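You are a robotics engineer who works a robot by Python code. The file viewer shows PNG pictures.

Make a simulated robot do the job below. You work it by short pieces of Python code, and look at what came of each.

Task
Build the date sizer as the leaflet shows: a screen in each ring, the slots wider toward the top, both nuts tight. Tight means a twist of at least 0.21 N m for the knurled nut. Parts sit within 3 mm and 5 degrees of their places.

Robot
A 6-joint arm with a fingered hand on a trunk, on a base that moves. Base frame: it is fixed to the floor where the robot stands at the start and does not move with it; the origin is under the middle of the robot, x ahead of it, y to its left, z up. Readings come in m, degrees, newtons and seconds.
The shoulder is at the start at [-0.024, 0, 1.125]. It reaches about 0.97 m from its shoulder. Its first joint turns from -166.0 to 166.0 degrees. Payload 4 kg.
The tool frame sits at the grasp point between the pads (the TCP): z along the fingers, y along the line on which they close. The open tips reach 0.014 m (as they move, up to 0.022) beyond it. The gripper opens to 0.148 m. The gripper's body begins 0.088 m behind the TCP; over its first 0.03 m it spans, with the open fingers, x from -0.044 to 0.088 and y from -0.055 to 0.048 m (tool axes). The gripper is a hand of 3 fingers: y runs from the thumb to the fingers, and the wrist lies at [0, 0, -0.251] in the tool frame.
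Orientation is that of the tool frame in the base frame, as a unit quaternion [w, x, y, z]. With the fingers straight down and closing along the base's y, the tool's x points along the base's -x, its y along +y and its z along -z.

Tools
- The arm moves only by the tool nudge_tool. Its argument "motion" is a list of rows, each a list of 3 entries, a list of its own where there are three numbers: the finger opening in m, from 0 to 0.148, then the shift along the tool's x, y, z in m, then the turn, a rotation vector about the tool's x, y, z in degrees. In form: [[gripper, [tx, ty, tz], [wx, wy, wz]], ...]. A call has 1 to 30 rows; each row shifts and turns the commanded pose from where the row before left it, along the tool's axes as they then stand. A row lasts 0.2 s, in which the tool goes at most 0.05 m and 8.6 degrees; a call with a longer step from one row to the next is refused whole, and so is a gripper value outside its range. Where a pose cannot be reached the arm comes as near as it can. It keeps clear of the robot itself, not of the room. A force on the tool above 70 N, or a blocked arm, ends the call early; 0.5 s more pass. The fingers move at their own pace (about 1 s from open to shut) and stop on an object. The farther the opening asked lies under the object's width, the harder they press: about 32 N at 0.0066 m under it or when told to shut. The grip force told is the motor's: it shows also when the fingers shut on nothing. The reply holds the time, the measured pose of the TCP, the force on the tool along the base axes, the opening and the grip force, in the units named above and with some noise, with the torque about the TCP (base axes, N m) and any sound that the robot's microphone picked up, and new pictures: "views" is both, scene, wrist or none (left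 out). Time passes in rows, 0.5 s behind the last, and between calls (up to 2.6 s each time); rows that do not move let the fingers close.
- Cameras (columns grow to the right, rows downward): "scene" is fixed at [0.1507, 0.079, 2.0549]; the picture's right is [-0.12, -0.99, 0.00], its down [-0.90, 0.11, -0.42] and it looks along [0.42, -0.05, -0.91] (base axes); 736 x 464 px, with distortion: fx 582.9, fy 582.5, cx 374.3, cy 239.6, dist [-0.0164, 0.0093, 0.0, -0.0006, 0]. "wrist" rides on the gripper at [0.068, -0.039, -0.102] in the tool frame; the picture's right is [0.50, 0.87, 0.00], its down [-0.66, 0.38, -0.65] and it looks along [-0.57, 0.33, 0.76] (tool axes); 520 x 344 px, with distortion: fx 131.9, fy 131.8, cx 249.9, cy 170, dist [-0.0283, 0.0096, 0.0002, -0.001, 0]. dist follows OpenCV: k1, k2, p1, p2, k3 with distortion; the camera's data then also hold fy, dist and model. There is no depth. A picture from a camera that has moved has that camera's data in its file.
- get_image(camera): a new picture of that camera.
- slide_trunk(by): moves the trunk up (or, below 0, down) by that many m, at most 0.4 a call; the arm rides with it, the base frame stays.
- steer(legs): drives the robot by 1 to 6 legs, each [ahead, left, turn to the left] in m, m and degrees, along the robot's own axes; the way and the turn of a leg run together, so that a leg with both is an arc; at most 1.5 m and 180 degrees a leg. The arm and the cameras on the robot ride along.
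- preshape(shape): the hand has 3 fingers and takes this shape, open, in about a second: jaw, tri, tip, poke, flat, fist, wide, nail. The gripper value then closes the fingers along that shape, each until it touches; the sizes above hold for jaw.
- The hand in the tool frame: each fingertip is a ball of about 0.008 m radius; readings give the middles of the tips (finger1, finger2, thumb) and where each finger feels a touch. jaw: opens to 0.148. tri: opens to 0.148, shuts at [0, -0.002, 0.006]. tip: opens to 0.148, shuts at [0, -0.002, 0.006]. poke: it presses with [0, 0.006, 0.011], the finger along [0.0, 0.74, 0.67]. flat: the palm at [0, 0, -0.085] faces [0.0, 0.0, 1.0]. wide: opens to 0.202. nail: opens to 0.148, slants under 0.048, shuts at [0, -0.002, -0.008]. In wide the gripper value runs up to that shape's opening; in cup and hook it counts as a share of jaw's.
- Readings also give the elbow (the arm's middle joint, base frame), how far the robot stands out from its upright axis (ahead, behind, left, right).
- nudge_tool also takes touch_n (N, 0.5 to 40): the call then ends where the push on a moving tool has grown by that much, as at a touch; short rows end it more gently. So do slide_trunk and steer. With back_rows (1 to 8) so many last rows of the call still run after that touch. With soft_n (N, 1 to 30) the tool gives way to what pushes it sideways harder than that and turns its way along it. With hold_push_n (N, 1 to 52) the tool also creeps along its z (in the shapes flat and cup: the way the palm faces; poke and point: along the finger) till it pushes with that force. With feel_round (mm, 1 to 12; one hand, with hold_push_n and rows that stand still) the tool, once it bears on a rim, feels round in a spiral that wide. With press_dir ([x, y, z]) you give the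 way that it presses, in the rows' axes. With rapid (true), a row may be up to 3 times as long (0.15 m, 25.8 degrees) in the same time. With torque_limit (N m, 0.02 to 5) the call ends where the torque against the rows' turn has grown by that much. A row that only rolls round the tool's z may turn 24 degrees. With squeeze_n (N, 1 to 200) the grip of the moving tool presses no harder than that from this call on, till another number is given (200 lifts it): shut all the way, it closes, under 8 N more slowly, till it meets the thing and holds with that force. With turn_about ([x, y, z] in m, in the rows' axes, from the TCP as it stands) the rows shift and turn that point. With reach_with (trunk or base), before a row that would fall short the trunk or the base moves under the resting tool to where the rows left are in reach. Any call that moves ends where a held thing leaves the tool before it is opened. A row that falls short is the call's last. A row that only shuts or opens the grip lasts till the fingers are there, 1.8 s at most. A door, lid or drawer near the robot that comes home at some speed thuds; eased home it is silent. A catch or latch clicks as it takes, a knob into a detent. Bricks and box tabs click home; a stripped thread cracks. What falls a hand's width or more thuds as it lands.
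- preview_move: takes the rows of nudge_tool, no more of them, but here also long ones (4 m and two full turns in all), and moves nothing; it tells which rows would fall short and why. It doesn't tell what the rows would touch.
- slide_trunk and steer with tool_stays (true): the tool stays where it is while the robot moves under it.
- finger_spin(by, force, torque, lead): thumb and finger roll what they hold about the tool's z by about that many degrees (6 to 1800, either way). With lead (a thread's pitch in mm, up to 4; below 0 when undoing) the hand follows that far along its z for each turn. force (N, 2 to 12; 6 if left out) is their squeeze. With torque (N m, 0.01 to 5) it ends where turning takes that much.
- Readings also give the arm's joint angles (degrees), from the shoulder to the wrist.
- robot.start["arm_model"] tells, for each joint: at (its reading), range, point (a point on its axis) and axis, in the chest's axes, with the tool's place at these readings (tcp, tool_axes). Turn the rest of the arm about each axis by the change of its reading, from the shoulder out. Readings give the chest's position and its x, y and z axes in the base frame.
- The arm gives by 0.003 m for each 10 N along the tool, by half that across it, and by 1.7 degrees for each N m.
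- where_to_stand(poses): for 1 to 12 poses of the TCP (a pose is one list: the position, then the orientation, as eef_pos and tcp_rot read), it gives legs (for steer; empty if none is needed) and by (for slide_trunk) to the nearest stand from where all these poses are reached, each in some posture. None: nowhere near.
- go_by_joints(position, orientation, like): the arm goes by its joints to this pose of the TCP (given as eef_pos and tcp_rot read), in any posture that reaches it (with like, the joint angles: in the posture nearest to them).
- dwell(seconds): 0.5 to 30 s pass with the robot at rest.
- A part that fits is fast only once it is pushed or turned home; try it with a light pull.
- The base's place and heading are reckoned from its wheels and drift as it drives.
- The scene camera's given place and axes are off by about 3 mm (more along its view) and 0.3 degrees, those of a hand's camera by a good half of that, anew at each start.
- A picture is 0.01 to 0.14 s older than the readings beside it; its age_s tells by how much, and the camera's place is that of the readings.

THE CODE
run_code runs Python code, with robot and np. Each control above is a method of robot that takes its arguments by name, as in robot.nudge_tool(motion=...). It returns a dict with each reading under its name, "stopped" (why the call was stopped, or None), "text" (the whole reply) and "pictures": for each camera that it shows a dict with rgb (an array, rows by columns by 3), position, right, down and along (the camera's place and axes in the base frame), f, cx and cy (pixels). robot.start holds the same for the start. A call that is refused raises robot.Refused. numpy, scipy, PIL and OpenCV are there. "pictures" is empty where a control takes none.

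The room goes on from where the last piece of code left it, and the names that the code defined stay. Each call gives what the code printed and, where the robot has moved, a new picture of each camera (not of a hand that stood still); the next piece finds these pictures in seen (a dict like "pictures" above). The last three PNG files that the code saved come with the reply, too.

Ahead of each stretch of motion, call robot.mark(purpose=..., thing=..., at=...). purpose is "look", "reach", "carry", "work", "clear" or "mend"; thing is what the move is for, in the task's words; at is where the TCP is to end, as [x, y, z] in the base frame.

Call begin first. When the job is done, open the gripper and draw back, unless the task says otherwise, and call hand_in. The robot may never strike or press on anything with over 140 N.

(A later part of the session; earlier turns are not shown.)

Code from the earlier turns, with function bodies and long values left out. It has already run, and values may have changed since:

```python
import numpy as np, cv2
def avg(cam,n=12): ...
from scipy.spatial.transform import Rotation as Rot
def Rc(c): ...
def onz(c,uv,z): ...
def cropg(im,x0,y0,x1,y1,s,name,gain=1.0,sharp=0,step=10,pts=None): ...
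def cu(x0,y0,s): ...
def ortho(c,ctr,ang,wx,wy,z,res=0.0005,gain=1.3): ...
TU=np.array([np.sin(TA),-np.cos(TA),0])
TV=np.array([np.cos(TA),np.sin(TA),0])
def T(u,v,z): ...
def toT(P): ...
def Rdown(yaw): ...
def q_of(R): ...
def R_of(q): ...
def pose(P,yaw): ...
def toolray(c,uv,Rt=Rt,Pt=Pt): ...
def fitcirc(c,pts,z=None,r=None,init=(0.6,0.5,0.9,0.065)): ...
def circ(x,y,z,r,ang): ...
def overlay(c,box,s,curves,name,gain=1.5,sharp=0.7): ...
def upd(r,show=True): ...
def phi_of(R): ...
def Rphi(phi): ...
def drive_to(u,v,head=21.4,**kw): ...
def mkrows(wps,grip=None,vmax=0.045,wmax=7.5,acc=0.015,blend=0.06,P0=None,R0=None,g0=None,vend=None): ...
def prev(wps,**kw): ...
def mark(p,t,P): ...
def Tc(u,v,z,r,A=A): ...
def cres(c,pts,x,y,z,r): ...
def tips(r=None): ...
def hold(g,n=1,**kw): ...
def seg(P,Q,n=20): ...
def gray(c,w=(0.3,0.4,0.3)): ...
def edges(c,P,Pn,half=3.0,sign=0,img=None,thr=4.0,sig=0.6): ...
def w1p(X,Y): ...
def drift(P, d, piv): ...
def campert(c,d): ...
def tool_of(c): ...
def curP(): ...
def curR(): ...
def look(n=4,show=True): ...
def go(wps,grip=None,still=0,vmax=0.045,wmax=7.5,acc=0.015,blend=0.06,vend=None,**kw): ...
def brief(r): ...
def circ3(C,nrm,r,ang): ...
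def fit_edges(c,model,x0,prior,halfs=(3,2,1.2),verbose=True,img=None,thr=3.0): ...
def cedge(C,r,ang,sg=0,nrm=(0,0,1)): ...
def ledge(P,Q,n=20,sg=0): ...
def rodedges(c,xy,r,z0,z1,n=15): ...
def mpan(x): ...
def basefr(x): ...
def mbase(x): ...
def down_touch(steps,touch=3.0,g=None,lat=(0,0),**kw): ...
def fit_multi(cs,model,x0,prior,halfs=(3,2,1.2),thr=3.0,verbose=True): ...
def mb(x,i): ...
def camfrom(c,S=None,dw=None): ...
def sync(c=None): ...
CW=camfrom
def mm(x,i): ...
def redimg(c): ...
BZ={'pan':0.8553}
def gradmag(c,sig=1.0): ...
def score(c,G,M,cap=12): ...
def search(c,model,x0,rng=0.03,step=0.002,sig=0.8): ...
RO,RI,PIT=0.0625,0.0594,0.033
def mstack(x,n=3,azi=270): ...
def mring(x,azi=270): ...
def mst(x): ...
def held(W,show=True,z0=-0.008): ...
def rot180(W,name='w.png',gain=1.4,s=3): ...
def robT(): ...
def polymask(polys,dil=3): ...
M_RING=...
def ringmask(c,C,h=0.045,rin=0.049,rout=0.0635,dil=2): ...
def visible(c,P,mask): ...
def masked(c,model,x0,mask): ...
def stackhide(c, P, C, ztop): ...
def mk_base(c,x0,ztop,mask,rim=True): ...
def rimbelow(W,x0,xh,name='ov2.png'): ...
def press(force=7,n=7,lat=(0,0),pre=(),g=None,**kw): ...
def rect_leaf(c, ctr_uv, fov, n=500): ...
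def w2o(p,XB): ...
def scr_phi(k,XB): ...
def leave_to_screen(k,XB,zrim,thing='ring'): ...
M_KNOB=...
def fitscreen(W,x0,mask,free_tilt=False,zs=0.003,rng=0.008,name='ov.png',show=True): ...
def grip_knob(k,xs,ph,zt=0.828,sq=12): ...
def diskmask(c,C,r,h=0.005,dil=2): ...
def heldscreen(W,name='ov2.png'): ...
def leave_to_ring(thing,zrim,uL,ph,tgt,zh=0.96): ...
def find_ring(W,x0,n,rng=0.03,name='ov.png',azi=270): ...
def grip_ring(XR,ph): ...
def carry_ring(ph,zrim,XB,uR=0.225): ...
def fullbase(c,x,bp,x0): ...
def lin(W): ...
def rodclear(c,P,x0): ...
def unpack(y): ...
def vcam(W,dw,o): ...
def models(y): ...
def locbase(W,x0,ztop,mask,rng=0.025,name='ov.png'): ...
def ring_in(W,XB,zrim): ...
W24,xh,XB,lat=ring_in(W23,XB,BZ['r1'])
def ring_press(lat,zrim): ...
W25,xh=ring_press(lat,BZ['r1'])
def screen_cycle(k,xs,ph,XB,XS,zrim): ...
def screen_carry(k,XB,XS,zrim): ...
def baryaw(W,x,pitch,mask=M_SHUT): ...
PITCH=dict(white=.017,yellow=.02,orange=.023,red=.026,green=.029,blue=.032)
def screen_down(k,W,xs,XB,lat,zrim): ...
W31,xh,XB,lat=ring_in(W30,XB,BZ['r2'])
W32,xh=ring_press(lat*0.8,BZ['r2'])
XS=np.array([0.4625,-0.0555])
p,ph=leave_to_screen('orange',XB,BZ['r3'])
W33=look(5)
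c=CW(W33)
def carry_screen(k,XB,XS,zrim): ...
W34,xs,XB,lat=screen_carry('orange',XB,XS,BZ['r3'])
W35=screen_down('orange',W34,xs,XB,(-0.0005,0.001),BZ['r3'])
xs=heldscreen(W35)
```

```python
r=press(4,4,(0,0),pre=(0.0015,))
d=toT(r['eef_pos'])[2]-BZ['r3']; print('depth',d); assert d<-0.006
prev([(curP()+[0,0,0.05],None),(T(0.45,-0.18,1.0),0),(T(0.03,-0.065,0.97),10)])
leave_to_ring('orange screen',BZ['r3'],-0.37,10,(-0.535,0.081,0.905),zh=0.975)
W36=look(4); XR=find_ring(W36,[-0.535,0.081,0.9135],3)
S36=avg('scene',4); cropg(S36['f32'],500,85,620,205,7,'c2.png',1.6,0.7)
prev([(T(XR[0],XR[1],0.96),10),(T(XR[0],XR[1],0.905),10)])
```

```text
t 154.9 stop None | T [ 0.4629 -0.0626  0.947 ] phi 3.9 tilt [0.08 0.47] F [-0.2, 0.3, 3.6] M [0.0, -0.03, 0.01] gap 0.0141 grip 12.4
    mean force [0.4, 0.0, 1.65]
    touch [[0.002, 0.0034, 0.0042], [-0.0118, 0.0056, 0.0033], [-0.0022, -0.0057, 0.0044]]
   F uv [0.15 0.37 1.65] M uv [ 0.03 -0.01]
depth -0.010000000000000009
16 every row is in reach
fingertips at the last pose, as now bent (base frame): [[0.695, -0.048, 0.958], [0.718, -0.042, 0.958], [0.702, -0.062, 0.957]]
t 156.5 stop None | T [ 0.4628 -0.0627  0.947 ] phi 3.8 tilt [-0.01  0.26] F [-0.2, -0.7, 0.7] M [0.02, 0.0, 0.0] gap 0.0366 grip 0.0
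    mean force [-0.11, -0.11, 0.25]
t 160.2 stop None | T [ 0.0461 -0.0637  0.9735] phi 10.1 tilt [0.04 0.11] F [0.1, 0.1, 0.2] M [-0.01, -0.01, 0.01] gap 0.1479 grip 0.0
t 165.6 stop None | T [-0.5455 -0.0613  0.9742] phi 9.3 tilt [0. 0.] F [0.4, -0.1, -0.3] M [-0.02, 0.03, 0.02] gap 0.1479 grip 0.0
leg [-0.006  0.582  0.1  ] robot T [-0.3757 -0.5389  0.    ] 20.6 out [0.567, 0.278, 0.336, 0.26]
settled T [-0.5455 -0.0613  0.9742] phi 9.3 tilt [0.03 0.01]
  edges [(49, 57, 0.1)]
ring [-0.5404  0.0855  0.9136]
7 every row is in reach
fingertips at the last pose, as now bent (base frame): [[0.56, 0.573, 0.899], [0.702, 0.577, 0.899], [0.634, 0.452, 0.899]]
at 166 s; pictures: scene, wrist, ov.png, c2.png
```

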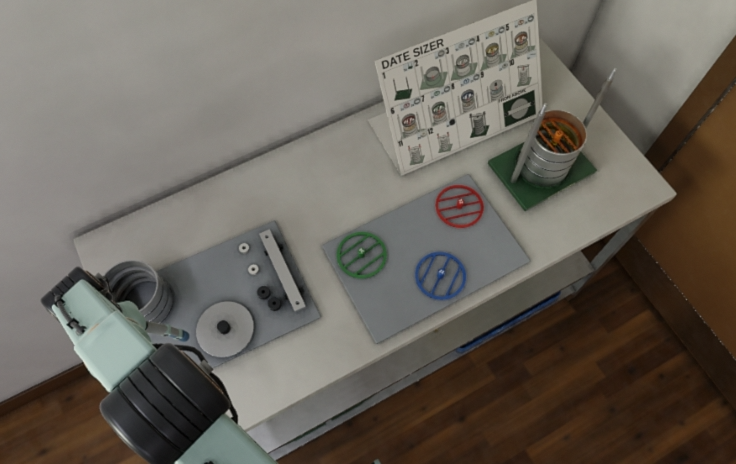

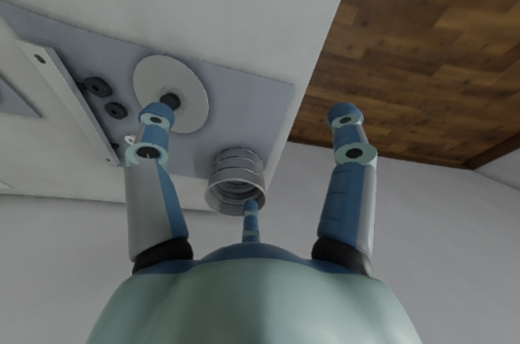

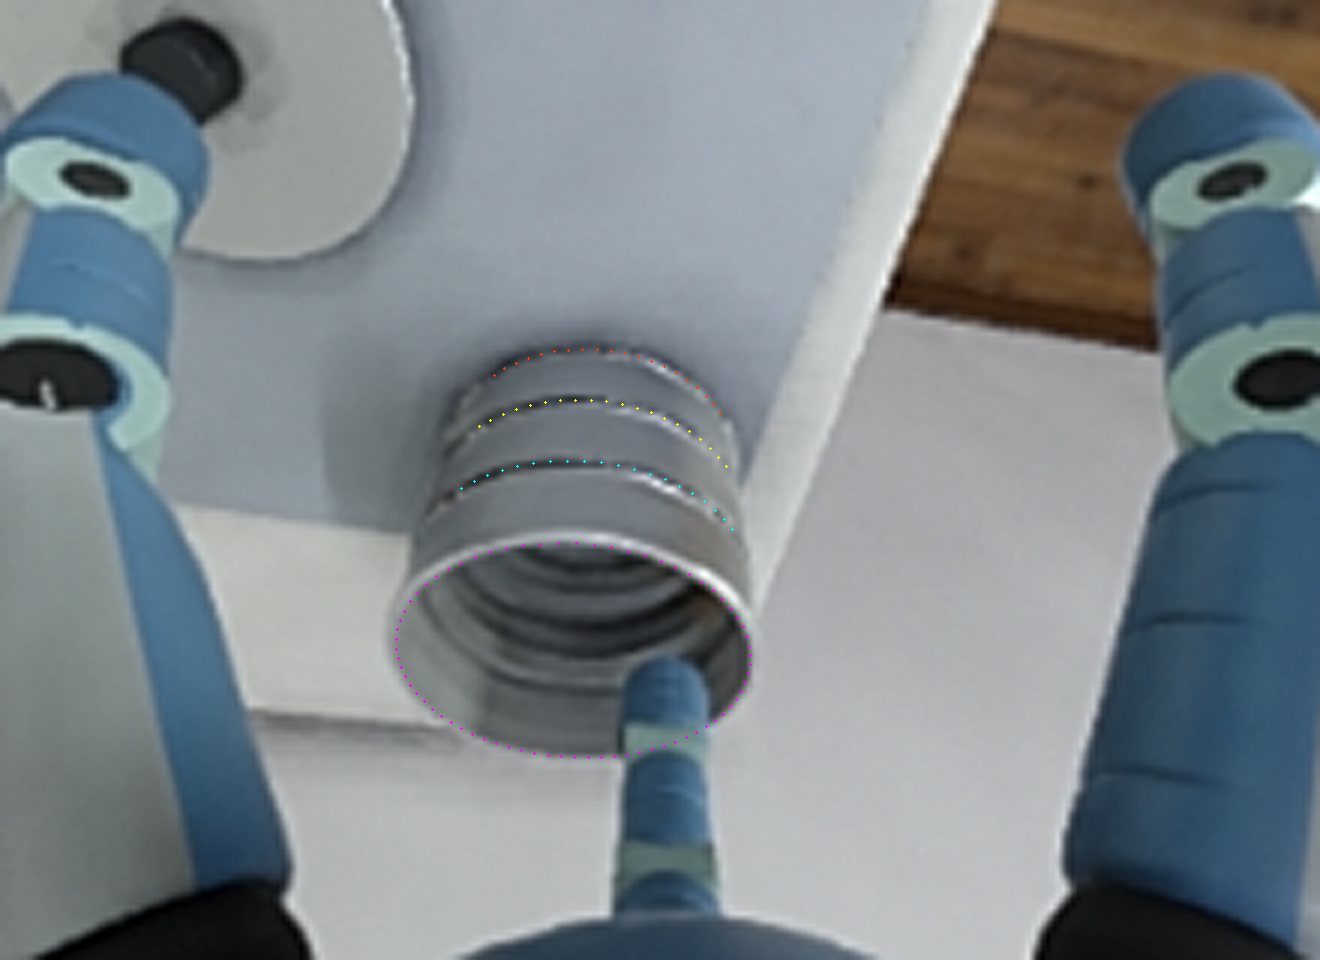

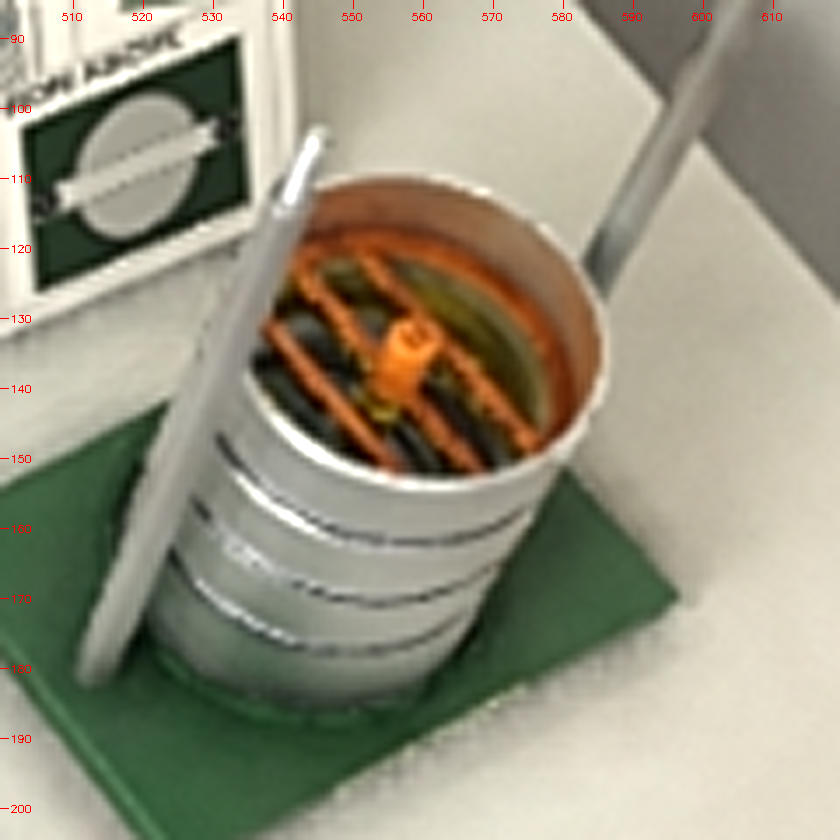

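```python
def carry_ring(ph,zrim,XB,uR=0.225):
    P=toT(curP()); rb,h=robT(); zc=zrim+0.072
    mark('carry','ring',T(XB[0],XB[1],zrim+0.026))
    z1=P[2]+0.05; z2=max(P[2]+0.06,0.5*(P[2]+0.06+zc),0.91)
    r=go([(T(P[0],P[1],z1),ph),(T(P[0]+0.12,P[1]-0.11,z2),0.75*ph),(T(XB[0]-(uR-rb[0]),XB[1]-0.135,zc),1.1)],grip=0.10,blend=0.025,acc=0.012)
    assert not r['stopped']
    r=drive_to(uR-0.025*(uR-rb[0]),-0.54,head=21.4)
    W=look(5); xh,_=held(W); c=CW(W)
    X=locbase(W,[XB[0],XB[1],1.2],zrim,M_RING|ringmask(c,T(*xh[:3]))); return W,xh,X
grip_ring(XR,10)
W37,xh,XB=carry_ring(10,BZ['r3'],XB)
```

```text
t 167.9 stop None | T [-0.5404  0.0854  0.9044] phi 9.7 tilt [-0.04 -0.11] F [-0.3, -0.2, -0.3] M [-0.04, -0.01, -0.03] gap 0.1479 grip 0.0
   err [ 0.0013 -0.0011 -0.0012]
t 169.2 stop None | T [-0.5404  0.0855  0.9045] phi 9.7 tilt [0. 0.] F [0.3, -0.3, -0.8] M [0.0, 0.0, -0.01] gap 0.1191 grip 17.9
    mean force [-0.02, -0.01, 0.12]
    touch [[0.0542, 0.0306, 0.0056], [-0.0522, 0.029, 0.0051], [0.001, -0.0636, 0.0025]]
[ 0.0007 -0.0032  0.0674]
t 173.4 stop None | T [-0.1407 -0.1871  1.0285] phi 1.5 tilt [0. 0.] F [-0.6, -0.2, -0.5] M [-0.04, -0.01, -0.02] gap 0.1187 grip 17.9
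    touch [[0.0538, 0.0317, 0.006], [-0.0522, 0.0303, 0.0065], [0.0013, -0.0633, 0.0004]]
t 178.8 stop None | T [ 0.4522 -0.1894  1.0271] phi 1.4 tilt [0. 0.] F [-0.5, -0.5, -0.6] M [0.0, -0.01, 0.02] gap 0.1196 grip 18.4
    touch [[0.0544, 0.0323, 0.0065], [-0.0519, 0.0312, 0.0058], [0.0007, -0.0636, 0.0022]]
leg [ 0.003 -0.586  0.8  ] robot T [ 0.219  -0.5381  0.    ] 20.5 out [0.438, 0.278, 0.334, 0.303]
settled T [ 0.4522 -0.1894  1.0271] phi 1.3 tilt [-0.07  0.06]
held ring [ 0.4519 -0.1927  1.0369 -0.02    0.0398] tips [ 0.4532 -0.1915  1.0351] rel TCP [-0.0002 -0.0032  0.0098]
  edges [(35, 38, 0.08), (14, 14, 0.09), (15, 18, 0.32), (17, 20, 0.08), (16, 16, 0.5), (14, 14, 0.26)]
base [ 0.4585 -0.0526  0.9672]
at 179 s; pictures: scene, wrist, ov.png
```

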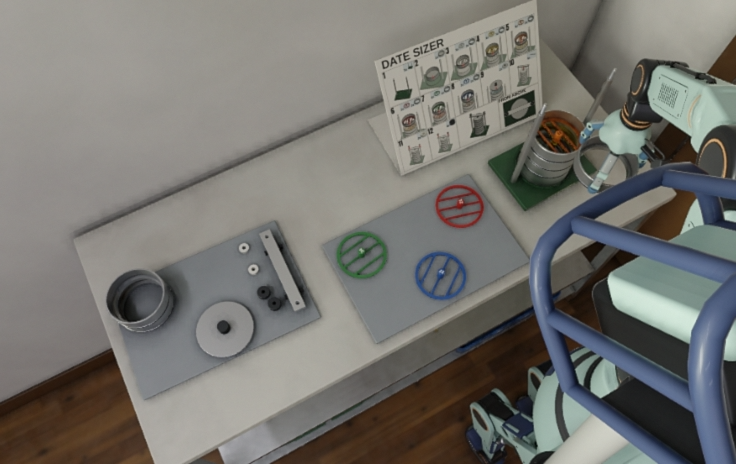

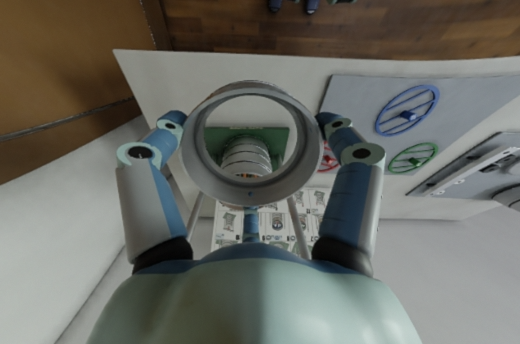

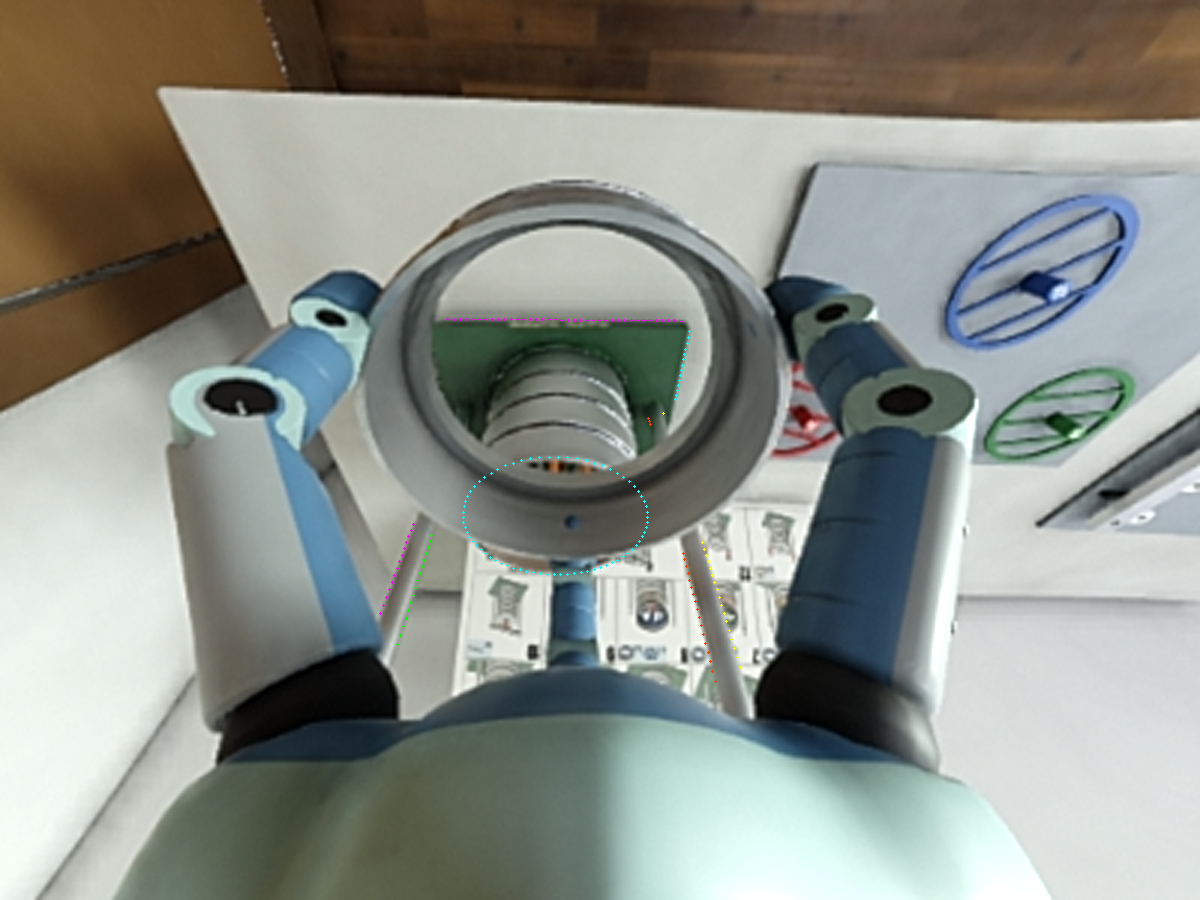

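```python
W38,xh,XB2,lat=ring_in(W37,XB,BZ['r3'])
```

```text
t 181.1 stop None | T [ 0.4567 -0.0474  1.0037] phi 0.8 tilt [ 0.1  -0.05] F [-0.1, -0.3, -1.8] M [0.01, -0.01, -0.03] gap 0.1199 grip 17.5
    touch [[0.0539, 0.0317, 0.0056], [-0.0521, 0.0307, 0.0063], [0.0009, -0.0629, 0.0024]]
settled T [ 0.4567 -0.0474  1.0037] phi 0.8 tilt [-0.02  0.04]
held ring [ 0.4548 -0.0493  1.009  -0.0111 -0.0237] tips [ 0.4571 -0.0492  1.0117] rel TCP [-0.0019 -0.0019  0.0053]
  edges [(40, 40, 0.09), (13, 13, 0.08), (2, 15, 0.1), (3, 4, 0.14), (5, 5, 0.03)]
base [ 0.4576 -0.0504  1.0802]
lat [ 0.0025 -0.0015]
at 181 s; pictures: scene, wrist, ov.png
```

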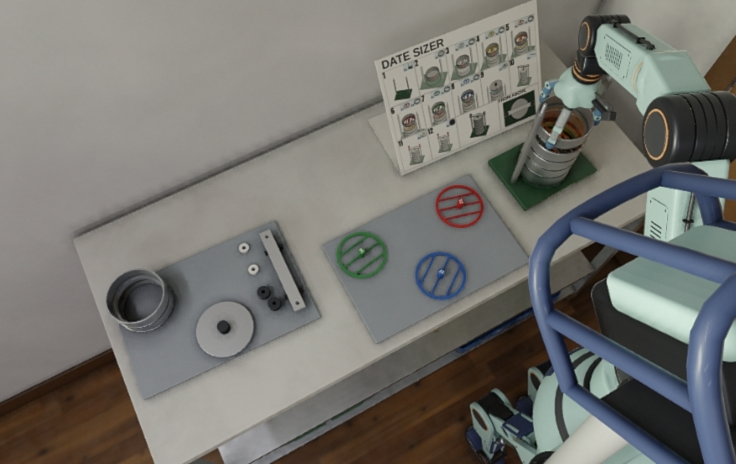

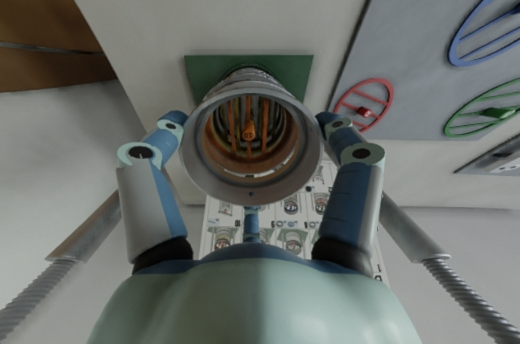

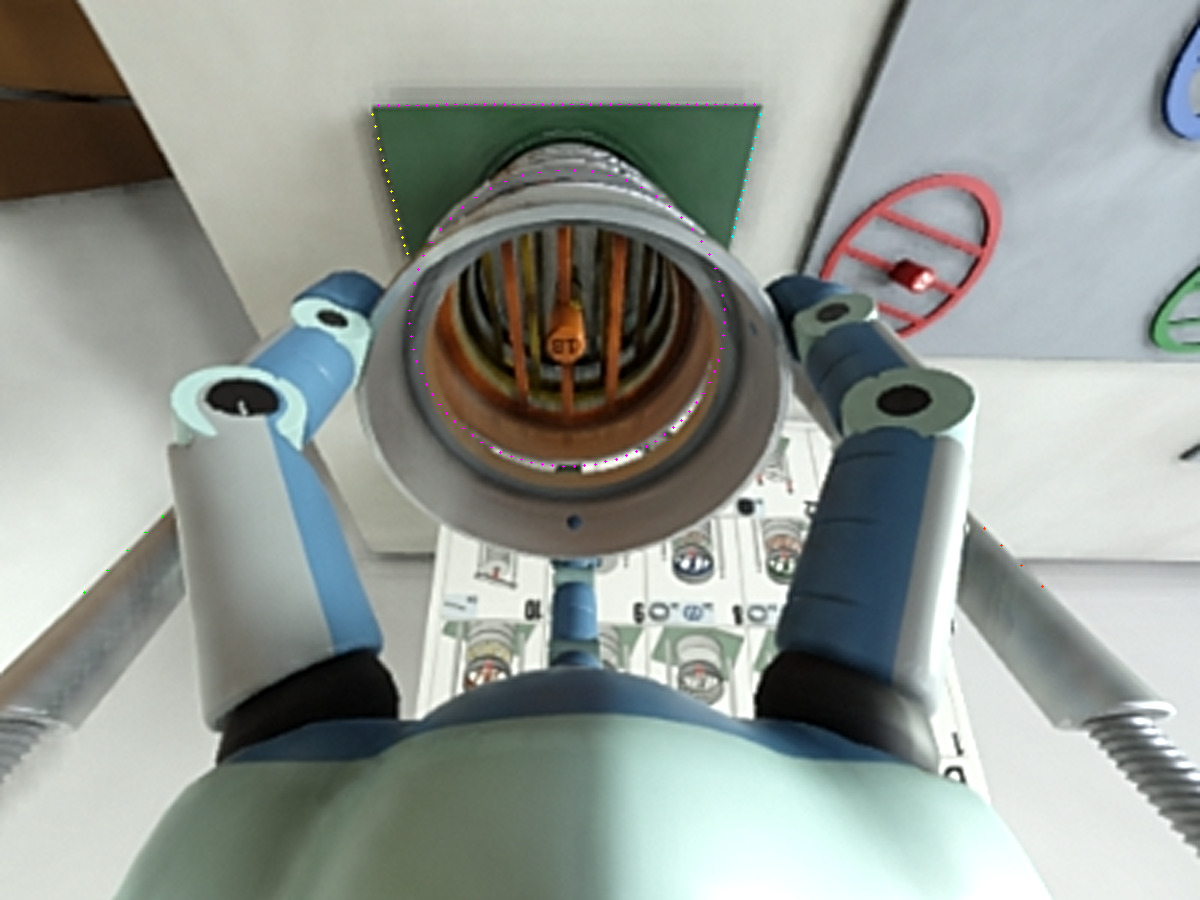

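```python
def held(W,show=True,z0=-0.008):
    c=CW(W); tp,_=tips(W['st']); Cp=c['P']+c['R'].apply([tp[0],tp[1],z0]); az=270+phi_of(c['R']); K=toT(Cp)
    def m(x):
        C=T(*x[:3]); nrm=np.array([0,0,1])+x[3]*TU+x[4]*TV
        return [cedge(C,RI,az+np.r_[85:170:4,190:276:4],-1,nrm),cedge(C,RI,az+np.r_[-70:70:4],-1,nrm),cedge(C,RO,az+np.r_[-35:35:4],0,nrm)]
    x,E=fit_edges(c,m,[*K,0,0],lambda x:[x[3]/0.008,x[4]/0.008,(x[2]-K[2])/0.002,(x[0]-K[0]+0.001)/0.001,(x[1]-K[1]+0.0008)/0.001],verbose=False)
    if show: print('held ring',x.round(4),'tips',K.round(4),'rel TCP',(x[:3]-toT(c['P'])).round(4))
    return x,m
for W in (W24,W25,W31,W32,W38): held(W)
XB=np.array([0.4578,-0.051,1.05])
W39,xh=ring_press((0.0016,-0.001),BZ['r3'])
S39=avg('scene',4); cropg(S39['f32'],500,75,630,205,7,'c2.png',1.6,0.7)
```

```text
held ring [ 0.4607 -0.0572  0.9439  0.      0.0128] tips [ 0.4625 -0.0562  0.9423] rel TCP [ 0.0011 -0.0027  0.0096]
held ring [ 4.618e-01 -5.700e-02  9.248e-01  1.000e-04  4.100e-03] tips [ 0.4625 -0.0562  0.923 ] rel TCP [ 0.0008 -0.0027  0.0098]
held ring [ 0.4617 -0.0569  0.9786 -0.0037 -0.001 ] tips [ 0.4632 -0.0562  0.978 ] rel TCP [ 0.0028 -0.0038  0.0086]
held ring [ 0.4627 -0.0551  0.9576  0.      0.005 ] tips [ 0.4642 -0.054   0.9565] rel TCP [ 0.0031 -0.004   0.0091]
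held ring [ 0.4555 -0.0502  1.0129 -0.0022 -0.0045] tips [ 0.4571 -0.0492  1.0117] rel TCP [-0.0012 -0.0028  0.0092]
t 183.2 stop None | T [ 0.4583 -0.0487  0.9826] phi 0.8 tilt [ 0.1  -0.05] F [0.5, 0.2, 6.1] M [-0.01, 0.09, 0.0] gap 0.1198 grip 18.0
    mean force [0.37, -0.2, -0.39]
    touch [[0.0526, 0.0331, 0.0061], [-0.0526, 0.0306, 0.0054], [0.0004, -0.0636, 0.0031]]
   F uv [ 0.32  0.27 -0.39] M uv [-0.09  0.02]
settled T [ 0.4583 -0.0487  0.9826] phi 0.8 tilt [0.14 0.09]
held ring [ 4.573e-01 -5.120e-02  9.921e-01 -6.000e-04 -2.000e-03] tips [ 0.4585 -0.0505  0.9906] rel TCP [-0.001  -0.0025  0.0095]
rise 0.0351 F [0.5, 0.2, 6.1] M [-0.01, 0.09, 0.0]
at 183 s; pictures: scene, wrist, c2.png
```

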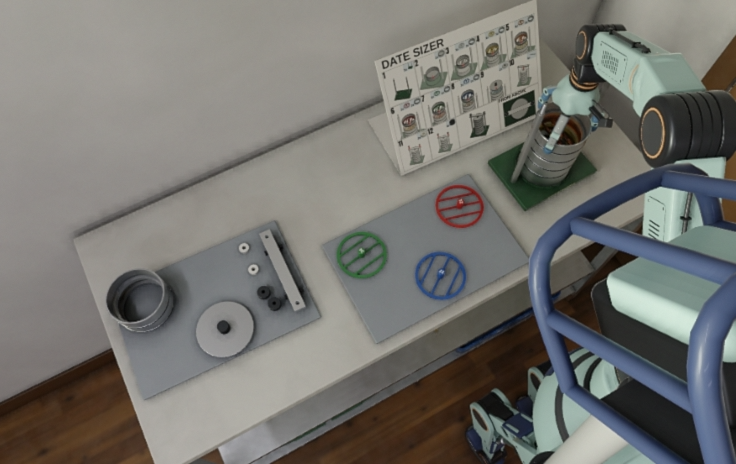

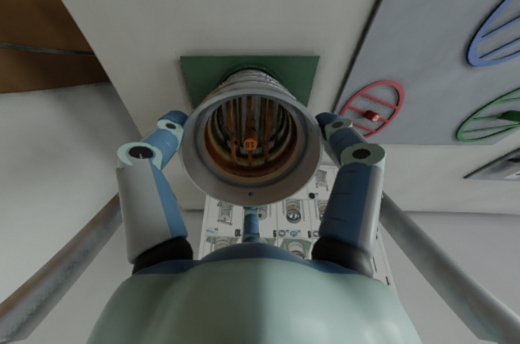

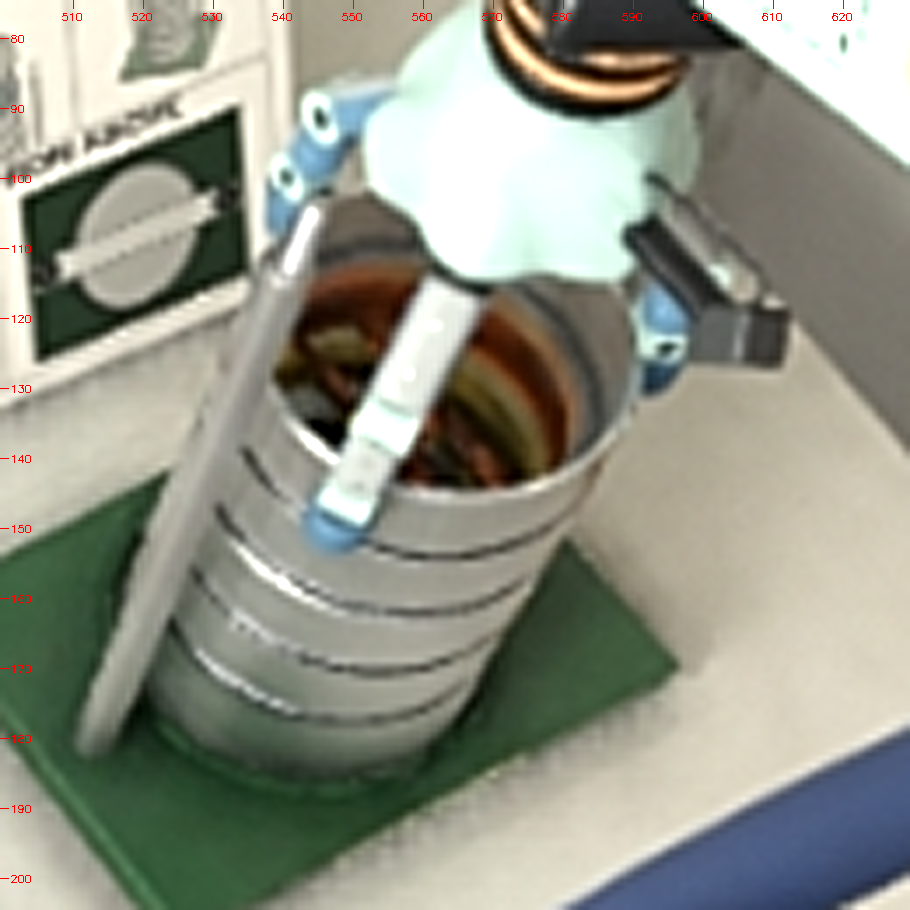

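```python
BZ['r4']=0.991; XS=np.array([0.4575,-0.051])
def track(rows,P0=None,R0=None):
    P=curP() if P0 is None else P0; R=curR() if R0 is None else R0; out=[(P,R)]
    for g,t,w_ in rows: P=P+R.apply(t); R=R*Rot.from_rotvec(np.radians(w_)); out.append((P,R))
    return out
def clearance(rows,XB,zrim,rad,below,skip=4):
    tr=track(rows); Ps=np.array([toT(p) for p,_ in tr[:-skip]]); Ps=np.vstack([np.linspace(Ps[i],Ps[i+1],8) for i in range(len(Ps)-1)])
    d=np.hypot(Ps[:,0]-XB[0],Ps[:,1]-XB[1]); cs_=np.maximum(d-rad-0.0625,Ps[:,2]-below-zrim)
    cr=min((np.hypot(Ps[:,0]-XB[0]-s_*0.09,Ps[:,1]-XB[1]-s_*0.002)-rad-0.007).min() for s_ in (1,-1))
    return round(float(cs_.min()),4),round(float(cr),4)
def carry_screen(k,XB,XS,zrim):
    sync(); P=toT(curP()); ph0=phi_of(curR()); ph=XB[2]; rel=Rphi(ph).apply([*tips()[0][:2],0]); tg=np.array([XS[0]-rel@TU,XS[1]-rel@TV+0.0007])
    mark('carry',k+' screen',T(tg[0],tg[1],zrim-0.008))
    zc=zrim+0.047; vf=XS[1]-0.10
    mid=[(T(P[0]+0.035,vf+0.015,0.885+0.5*(zc-0.885)),ph0+0.35*(ph-ph0))] if (P[0]>0.15 and P[1]>vf) else []
    wp=[(T(P[0],P[1],0.885),ph0)]+mid+[(T(0.335,vf-0.005,zc-0.008),ph0+0.8*(ph-ph0)),(T(tg[0],vf,zc),ph),(T(tg[0],tg[1],zc),ph),(T(tg[0],tg[1],zrim+0.031),ph)]
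    kw=dict(grip=0.0,blend=0.05,acc=0.011,vmax=0.04,vend=0.003)
    cl=clearance(mkrows(wp,**kw),XB,zrim,0.059,0.024,2); print('clearance',cl); assert min(cl)>0.012
    PLAN['tg']=tg
    return go(wp,**kw)
PLAN={}
p,ph=leave_to_screen('red',XB,BZ['r4'])
W40=look(5); xs=fitscreen(W40,[p[0],p[1],0.8095],M_KNOB,zs=0.001); print(p,ph)
```

```text
t 185.2 stop None | T [ 0.4582 -0.0487  0.9829] phi 0.8 tilt [ 0.1  -0.05] F [-0.5, -0.4, -0.2] M [-0.03, 0.0, -0.01] gap 0.1426 grip 0.1
    mean force [-0.13, -0.13, 0.22]
t 189.0 stop None | T [ 0.2201 -0.046   0.8649] phi 74.4 tilt [-0.09 -0.14] F [0.0, 0.5, -0.3] M [-0.01, -0.01, 0.01] gap 0.0521 grip 0.1
settled T [ 0.2201 -0.046   0.8649] phi 74.5 tilt [0.04 0.03]
  edges [(59, 59, 0.06), (16, 64, 0.75)]
screen [ 2.189e-01 -4.440e-02  8.101e-01  1.000e-04  1.000e-04] rel TCP [-0.0012  0.0016 -0.0548]
[ 0.2175563  -0.04401462] 74.25
at 189 s; pictures: scene, wrist, ov.png
```

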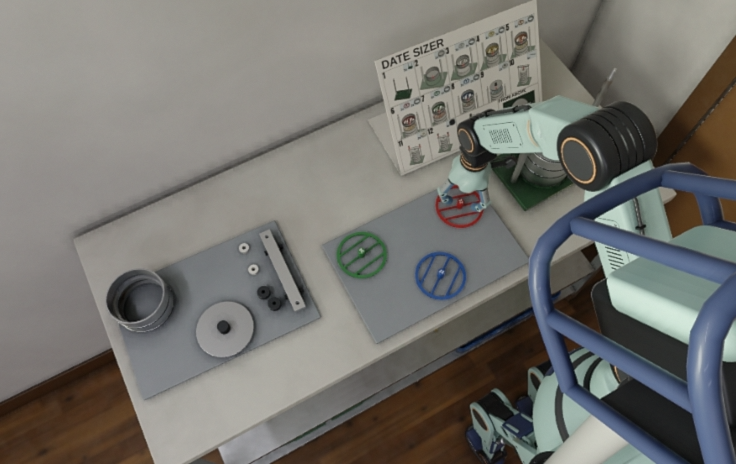

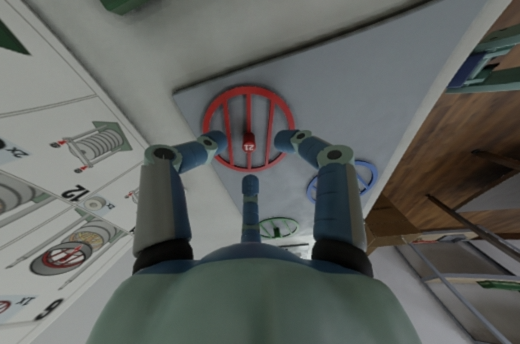

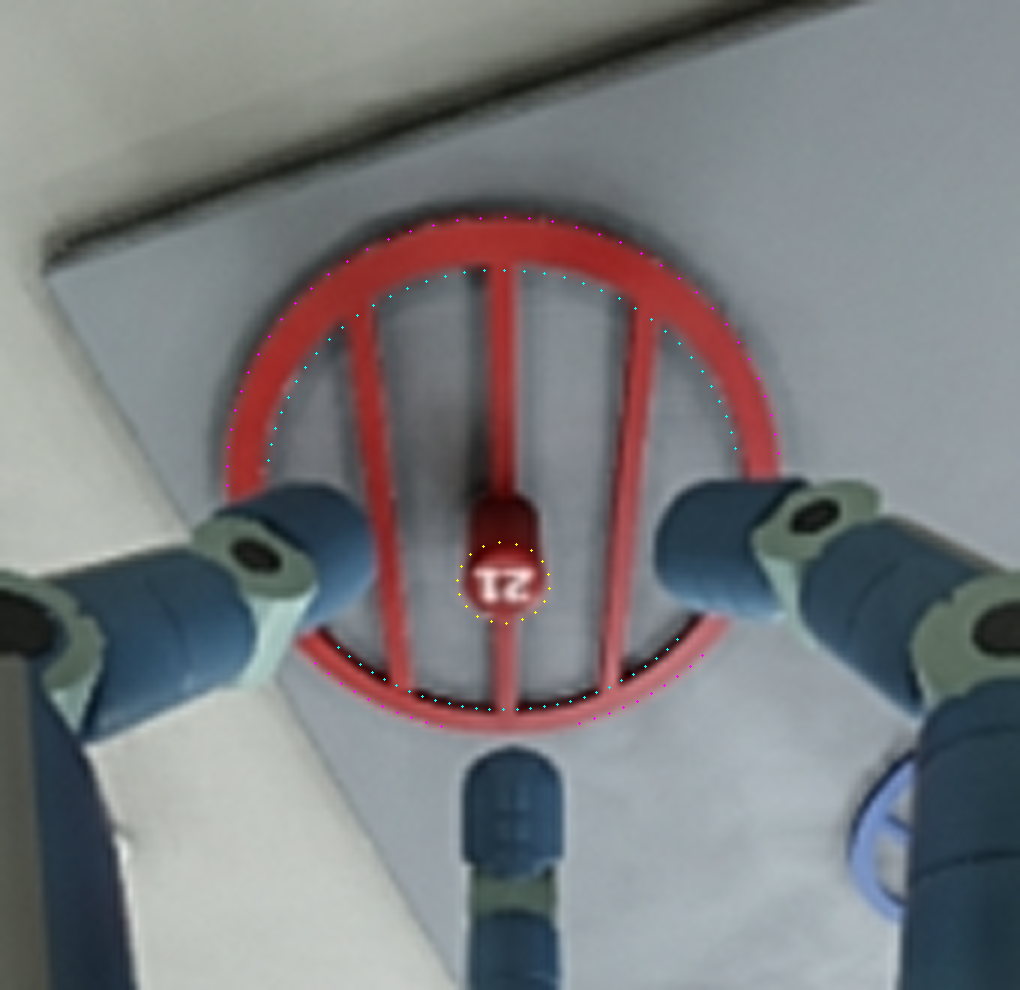

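```python
def screen_lat(W,xs,XB,XS):
    goal=0.5*(XB[:2]+XS); rel=xs[:2]-toT(W['P'])[:2]; settled=0.6*PLAN['tg']+0.4*toT(W['P'])[:2]
    lat=goal-(settled+rel); print('lat',lat.round(4)); return lat
grip_knob('red',xs,ph)
W41,xs,XB2,lat=screen_carry('red',XB,XS,BZ['r4']); lat=screen_lat(W41,xs,XB2,XS)
```

```text
t 190.1 stop None | T [ 0.2171 -0.0437  0.8256] phi 74.4 tilt [0. 0.] F [0.7, 0.3, 2.3] M [0.01, 0.04, 0.0] gap 0.0524 grip 0.0
    touch [[0.0303, 0.0137, 0.0158], [-0.0288, 0.0165, 0.0147], None]
t 192.0 stop None | T [ 0.2173 -0.0443  0.8261] phi 74.4 tilt [-0.11 -0.02] F [-0.9, -0.3, 0.7] M [0.02, 0.02, 0.0] gap 0.0145 grip 9.3
    mean force [-0.05, 0.3, 1.27]
    touch [[0.007, 0.0038, 0.0072], [-0.0088, 0.0041, 0.0084], None]
[ 0.0005 -0.0008  0.0153] [[0.0135, 0.0073, 0.007], [-0.0128, 0.0068, 0.0061], [0.0002, -0.0161, 0.0062]]
clearance (0.0164, 0.0233)
t 196.2 stop None | T [ 0.4589 -0.0498  1.0238] phi 0.8 tilt [ 0.16 -0.46] F [0.3, 0.4, 0.5] M [-0.01, -0.03, 0.0] gap 0.0156 grip 12.3
    touch [[0.0054, 0.0038, 0.0047], [-0.0082, 0.0045, 0.0052], [-0.0007, -0.0084, 0.0042]]
settled T [ 0.4589 -0.0498  1.0238] phi 0.8 tilt [ 0.22 -0.37]
held screen [ 0.4587 -0.0512  1.0061  0.0038 -0.0088] tips [ 0.4597 -0.0492  1.0188]
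  edges [(40, 40, 0.1), (14, 14, 0.48), (2, 14, 0.45), (33, 34, 0.2), (18, 21, 0.11), (15, 16, 0.0), (31, 33, 0.0)]
base [ 0.459  -0.0515  1.1758]
lat by base [ 0.0003 -0.0003] by ring [-0.0012  0.0002]
lat [ 0.0007 -0.0002]
at 196 s; pictures: scene, wrist, ov2.png, ov.png
```

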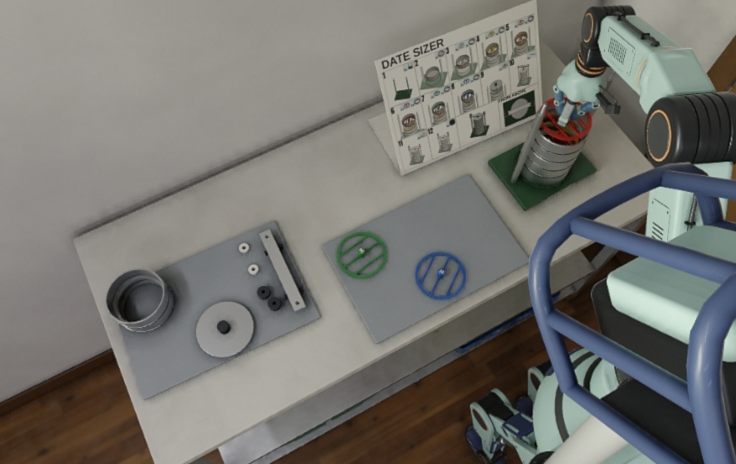

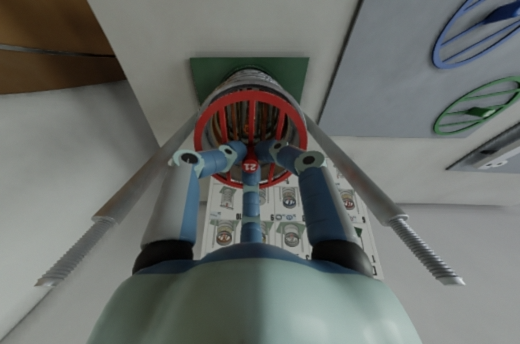

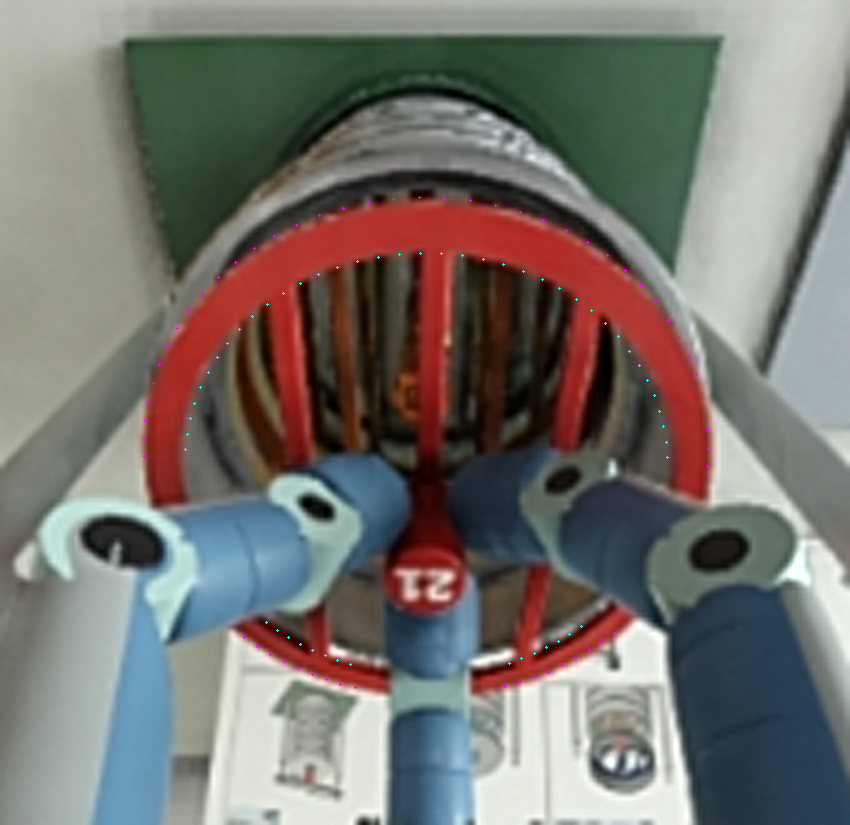

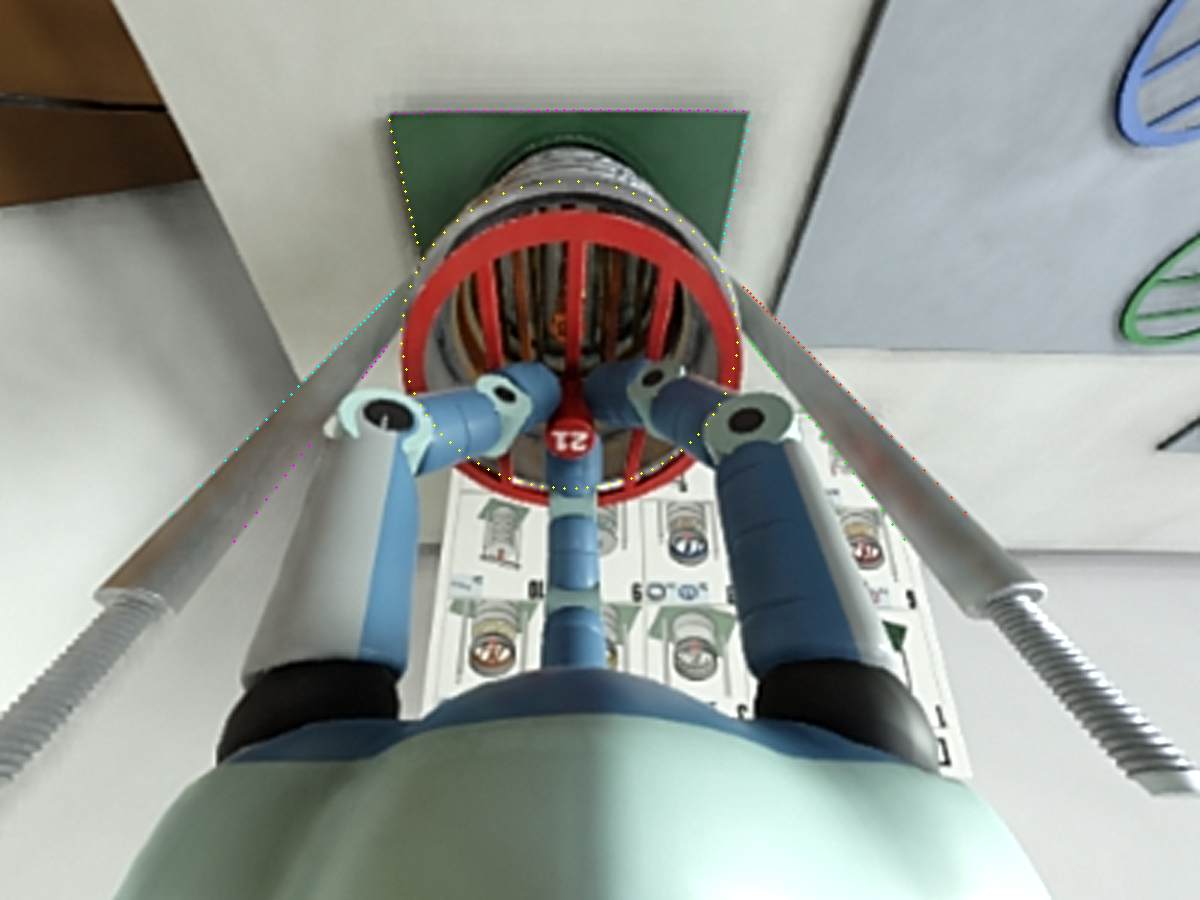

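```python
def screen_down(k,W,xs,XB,lat,zrim):
    dy=XB[2]-baryaw(W,xs,PITCH[k]); dy=float(np.clip(dy,-8,8)); P=toT(curP())
    print('turn',dy); mark('work',k+' screen',T(P[0]+lat[0],P[1]+lat[1],zrim-0.008))
    sync(); R=curR(); g=0.0
    v=lambda d:[float(q) for q in R.inv().apply(d)]
    rows=[[g,v(lat[0]*TU+lat[1]*TV),[0,0,-dy]],[g,[0,0,0.003],[0,0,0]]]+[[g,[0,0,0.005],[0,0,0]]]*3+[[g,[0,0,0.003],[0,0,0]]]+[[g,[0,0,0],[0,0,0]]]*9
    r=upd(robot.nudge_tool(motion=rows,hold_push_n=5)); print('depth',round(toT(r['eef_pos'])[2]-zrim,4))
    return look(4)
W42=screen_down('red',W41,xs,XB,(0.0002,-0.0002),BZ['r4']); xs=heldscreen(W42); print(baryaw(W42,xs,.026))
```

```text
turn 1.8
t 199.4 stop None | T [ 0.4576 -0.0492  0.9798] phi 2.8 tilt [-0.15 -0.06] F [0.0, 0.5, 3.9] M [0.0, -0.05, -0.01] gap 0.0157 grip 12.2
    mean force [-0.14, -0.14, 0.83]
    touch [[0.0058, 0.0038, 0.0054], [-0.0081, 0.0048, 0.0067], [-0.0012, -0.0079, 0.0039]]
depth -0.0112
settled T [ 0.4576 -0.0492  0.9798] phi 2.7 tilt [-0.14 -0.12]
held screen [ 0.4567 -0.0507  0.9613 -0.0084 -0.0064] tips [ 0.458  -0.0497  0.9748]
4.25
at 199 s; pictures: scene, wrist, ov2.png
```

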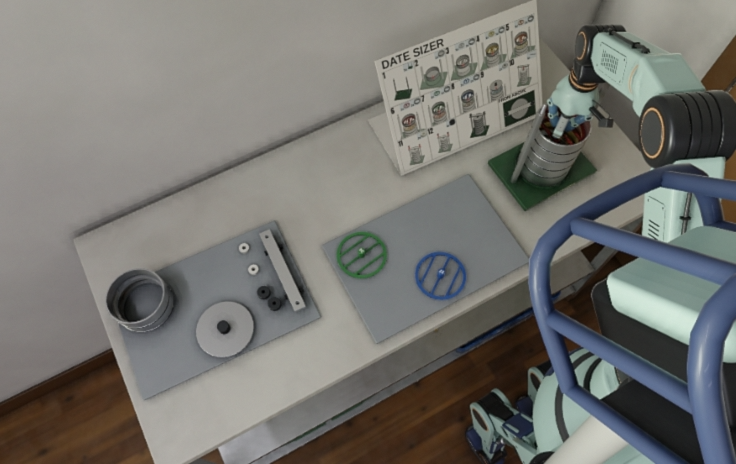

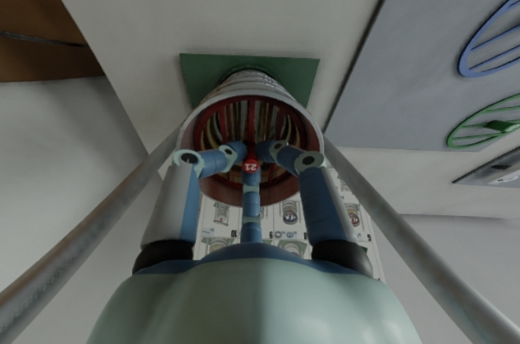

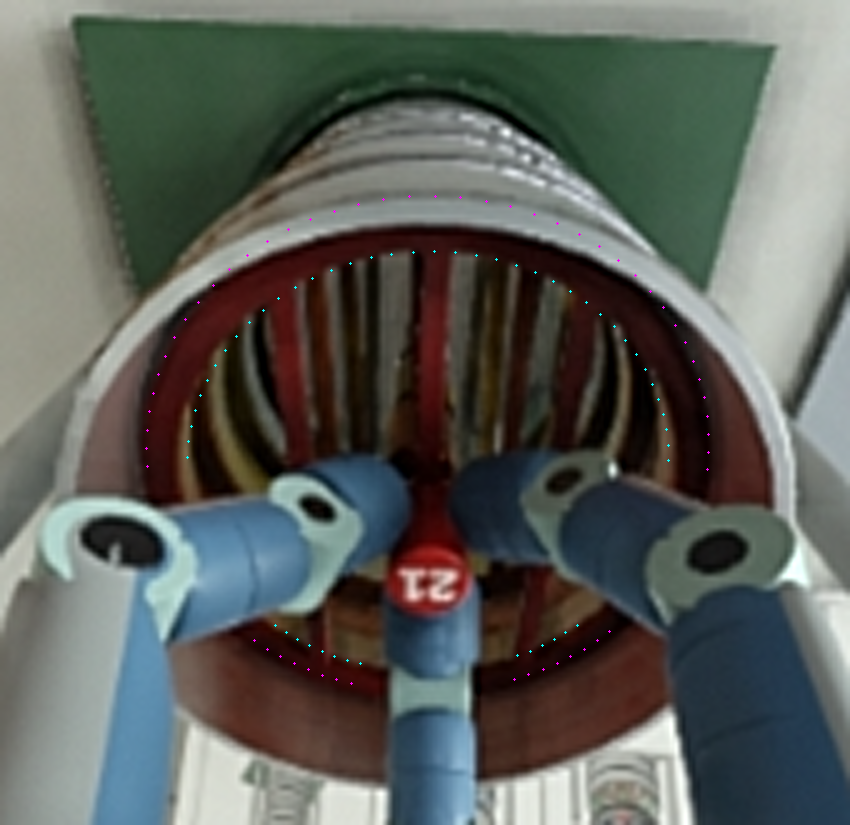

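```python
leave_to_ring('red screen',BZ['r4'],-0.365,10,(-0.54,0.085,0.871),zh=0.96)
W43=look(4); XR=find_ring(W43,[-0.54,0.085,0.8795],2)
S43=avg('scene',4); cropg(S43['f32'],500,75,630,205,7,'c2.png',1.6,0.7)
prev([(T(XR[0],XR[1],0.93),10),(T(XR[0],XR[1],0.871),10)])
```

```text
t 201.1 stop None | T [ 0.4576 -0.0493  0.9815] phi 2.8 tilt [-0.1   0.05] F [0.3, 0.1, 1.9] M [0.01, 0.0, 0.02] gap 0.0387 grip 7.5
    mean force [-0.22, 0.2, 1.72]
    touch [[0.019, 0.0164, 0.015], [-0.027, 0.0127, 0.015], [-0.0034, -0.0268, 0.0148]]
t 202.0 stop stopped in row 2: the held thing left the tool; the commanded pose is now the measured one | T [ 0.4586 -0.049   0.9833] phi 2.8 tilt [-0.15 -0.06] F [0.3, -0.2, 0.3] M [-0.03, 0.01, 0.03] gap 0.0356 grip 0.0
    stopped in row 2 the held thing left the tool; the commanded pose is now the measured one
t 213.3 stop None | T [-0.1218 -0.0452  0.9855] phi 3.7 tilt [-0.05 -0.1 ] F [1.1, 0.4, 0.4] M [-0.01, 0.0, 0.03] gap 0.035 grip 0.1
leg [-0.006  0.569  0.9  ] robot T [-0.3533 -0.5369  0.    ] 21.2 out [0.561, 0.278, 0.337, 0.294]
settled T [-0.1218 -0.0452  0.9855] phi 3.6 tilt [-0.08 -0.06]
  edges [(72, 72, 0.1)]
ring [-0.5439  0.0845  0.8803]
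14 every row is in reach
fingertips at the last pose, as now bent (base frame): [[0.61, 0.549, 0.864], [0.654, 0.55, 0.864], [0.632, 0.511, 0.864]]
at 213 s; pictures: scene, wrist, ov.png, c2.png
```

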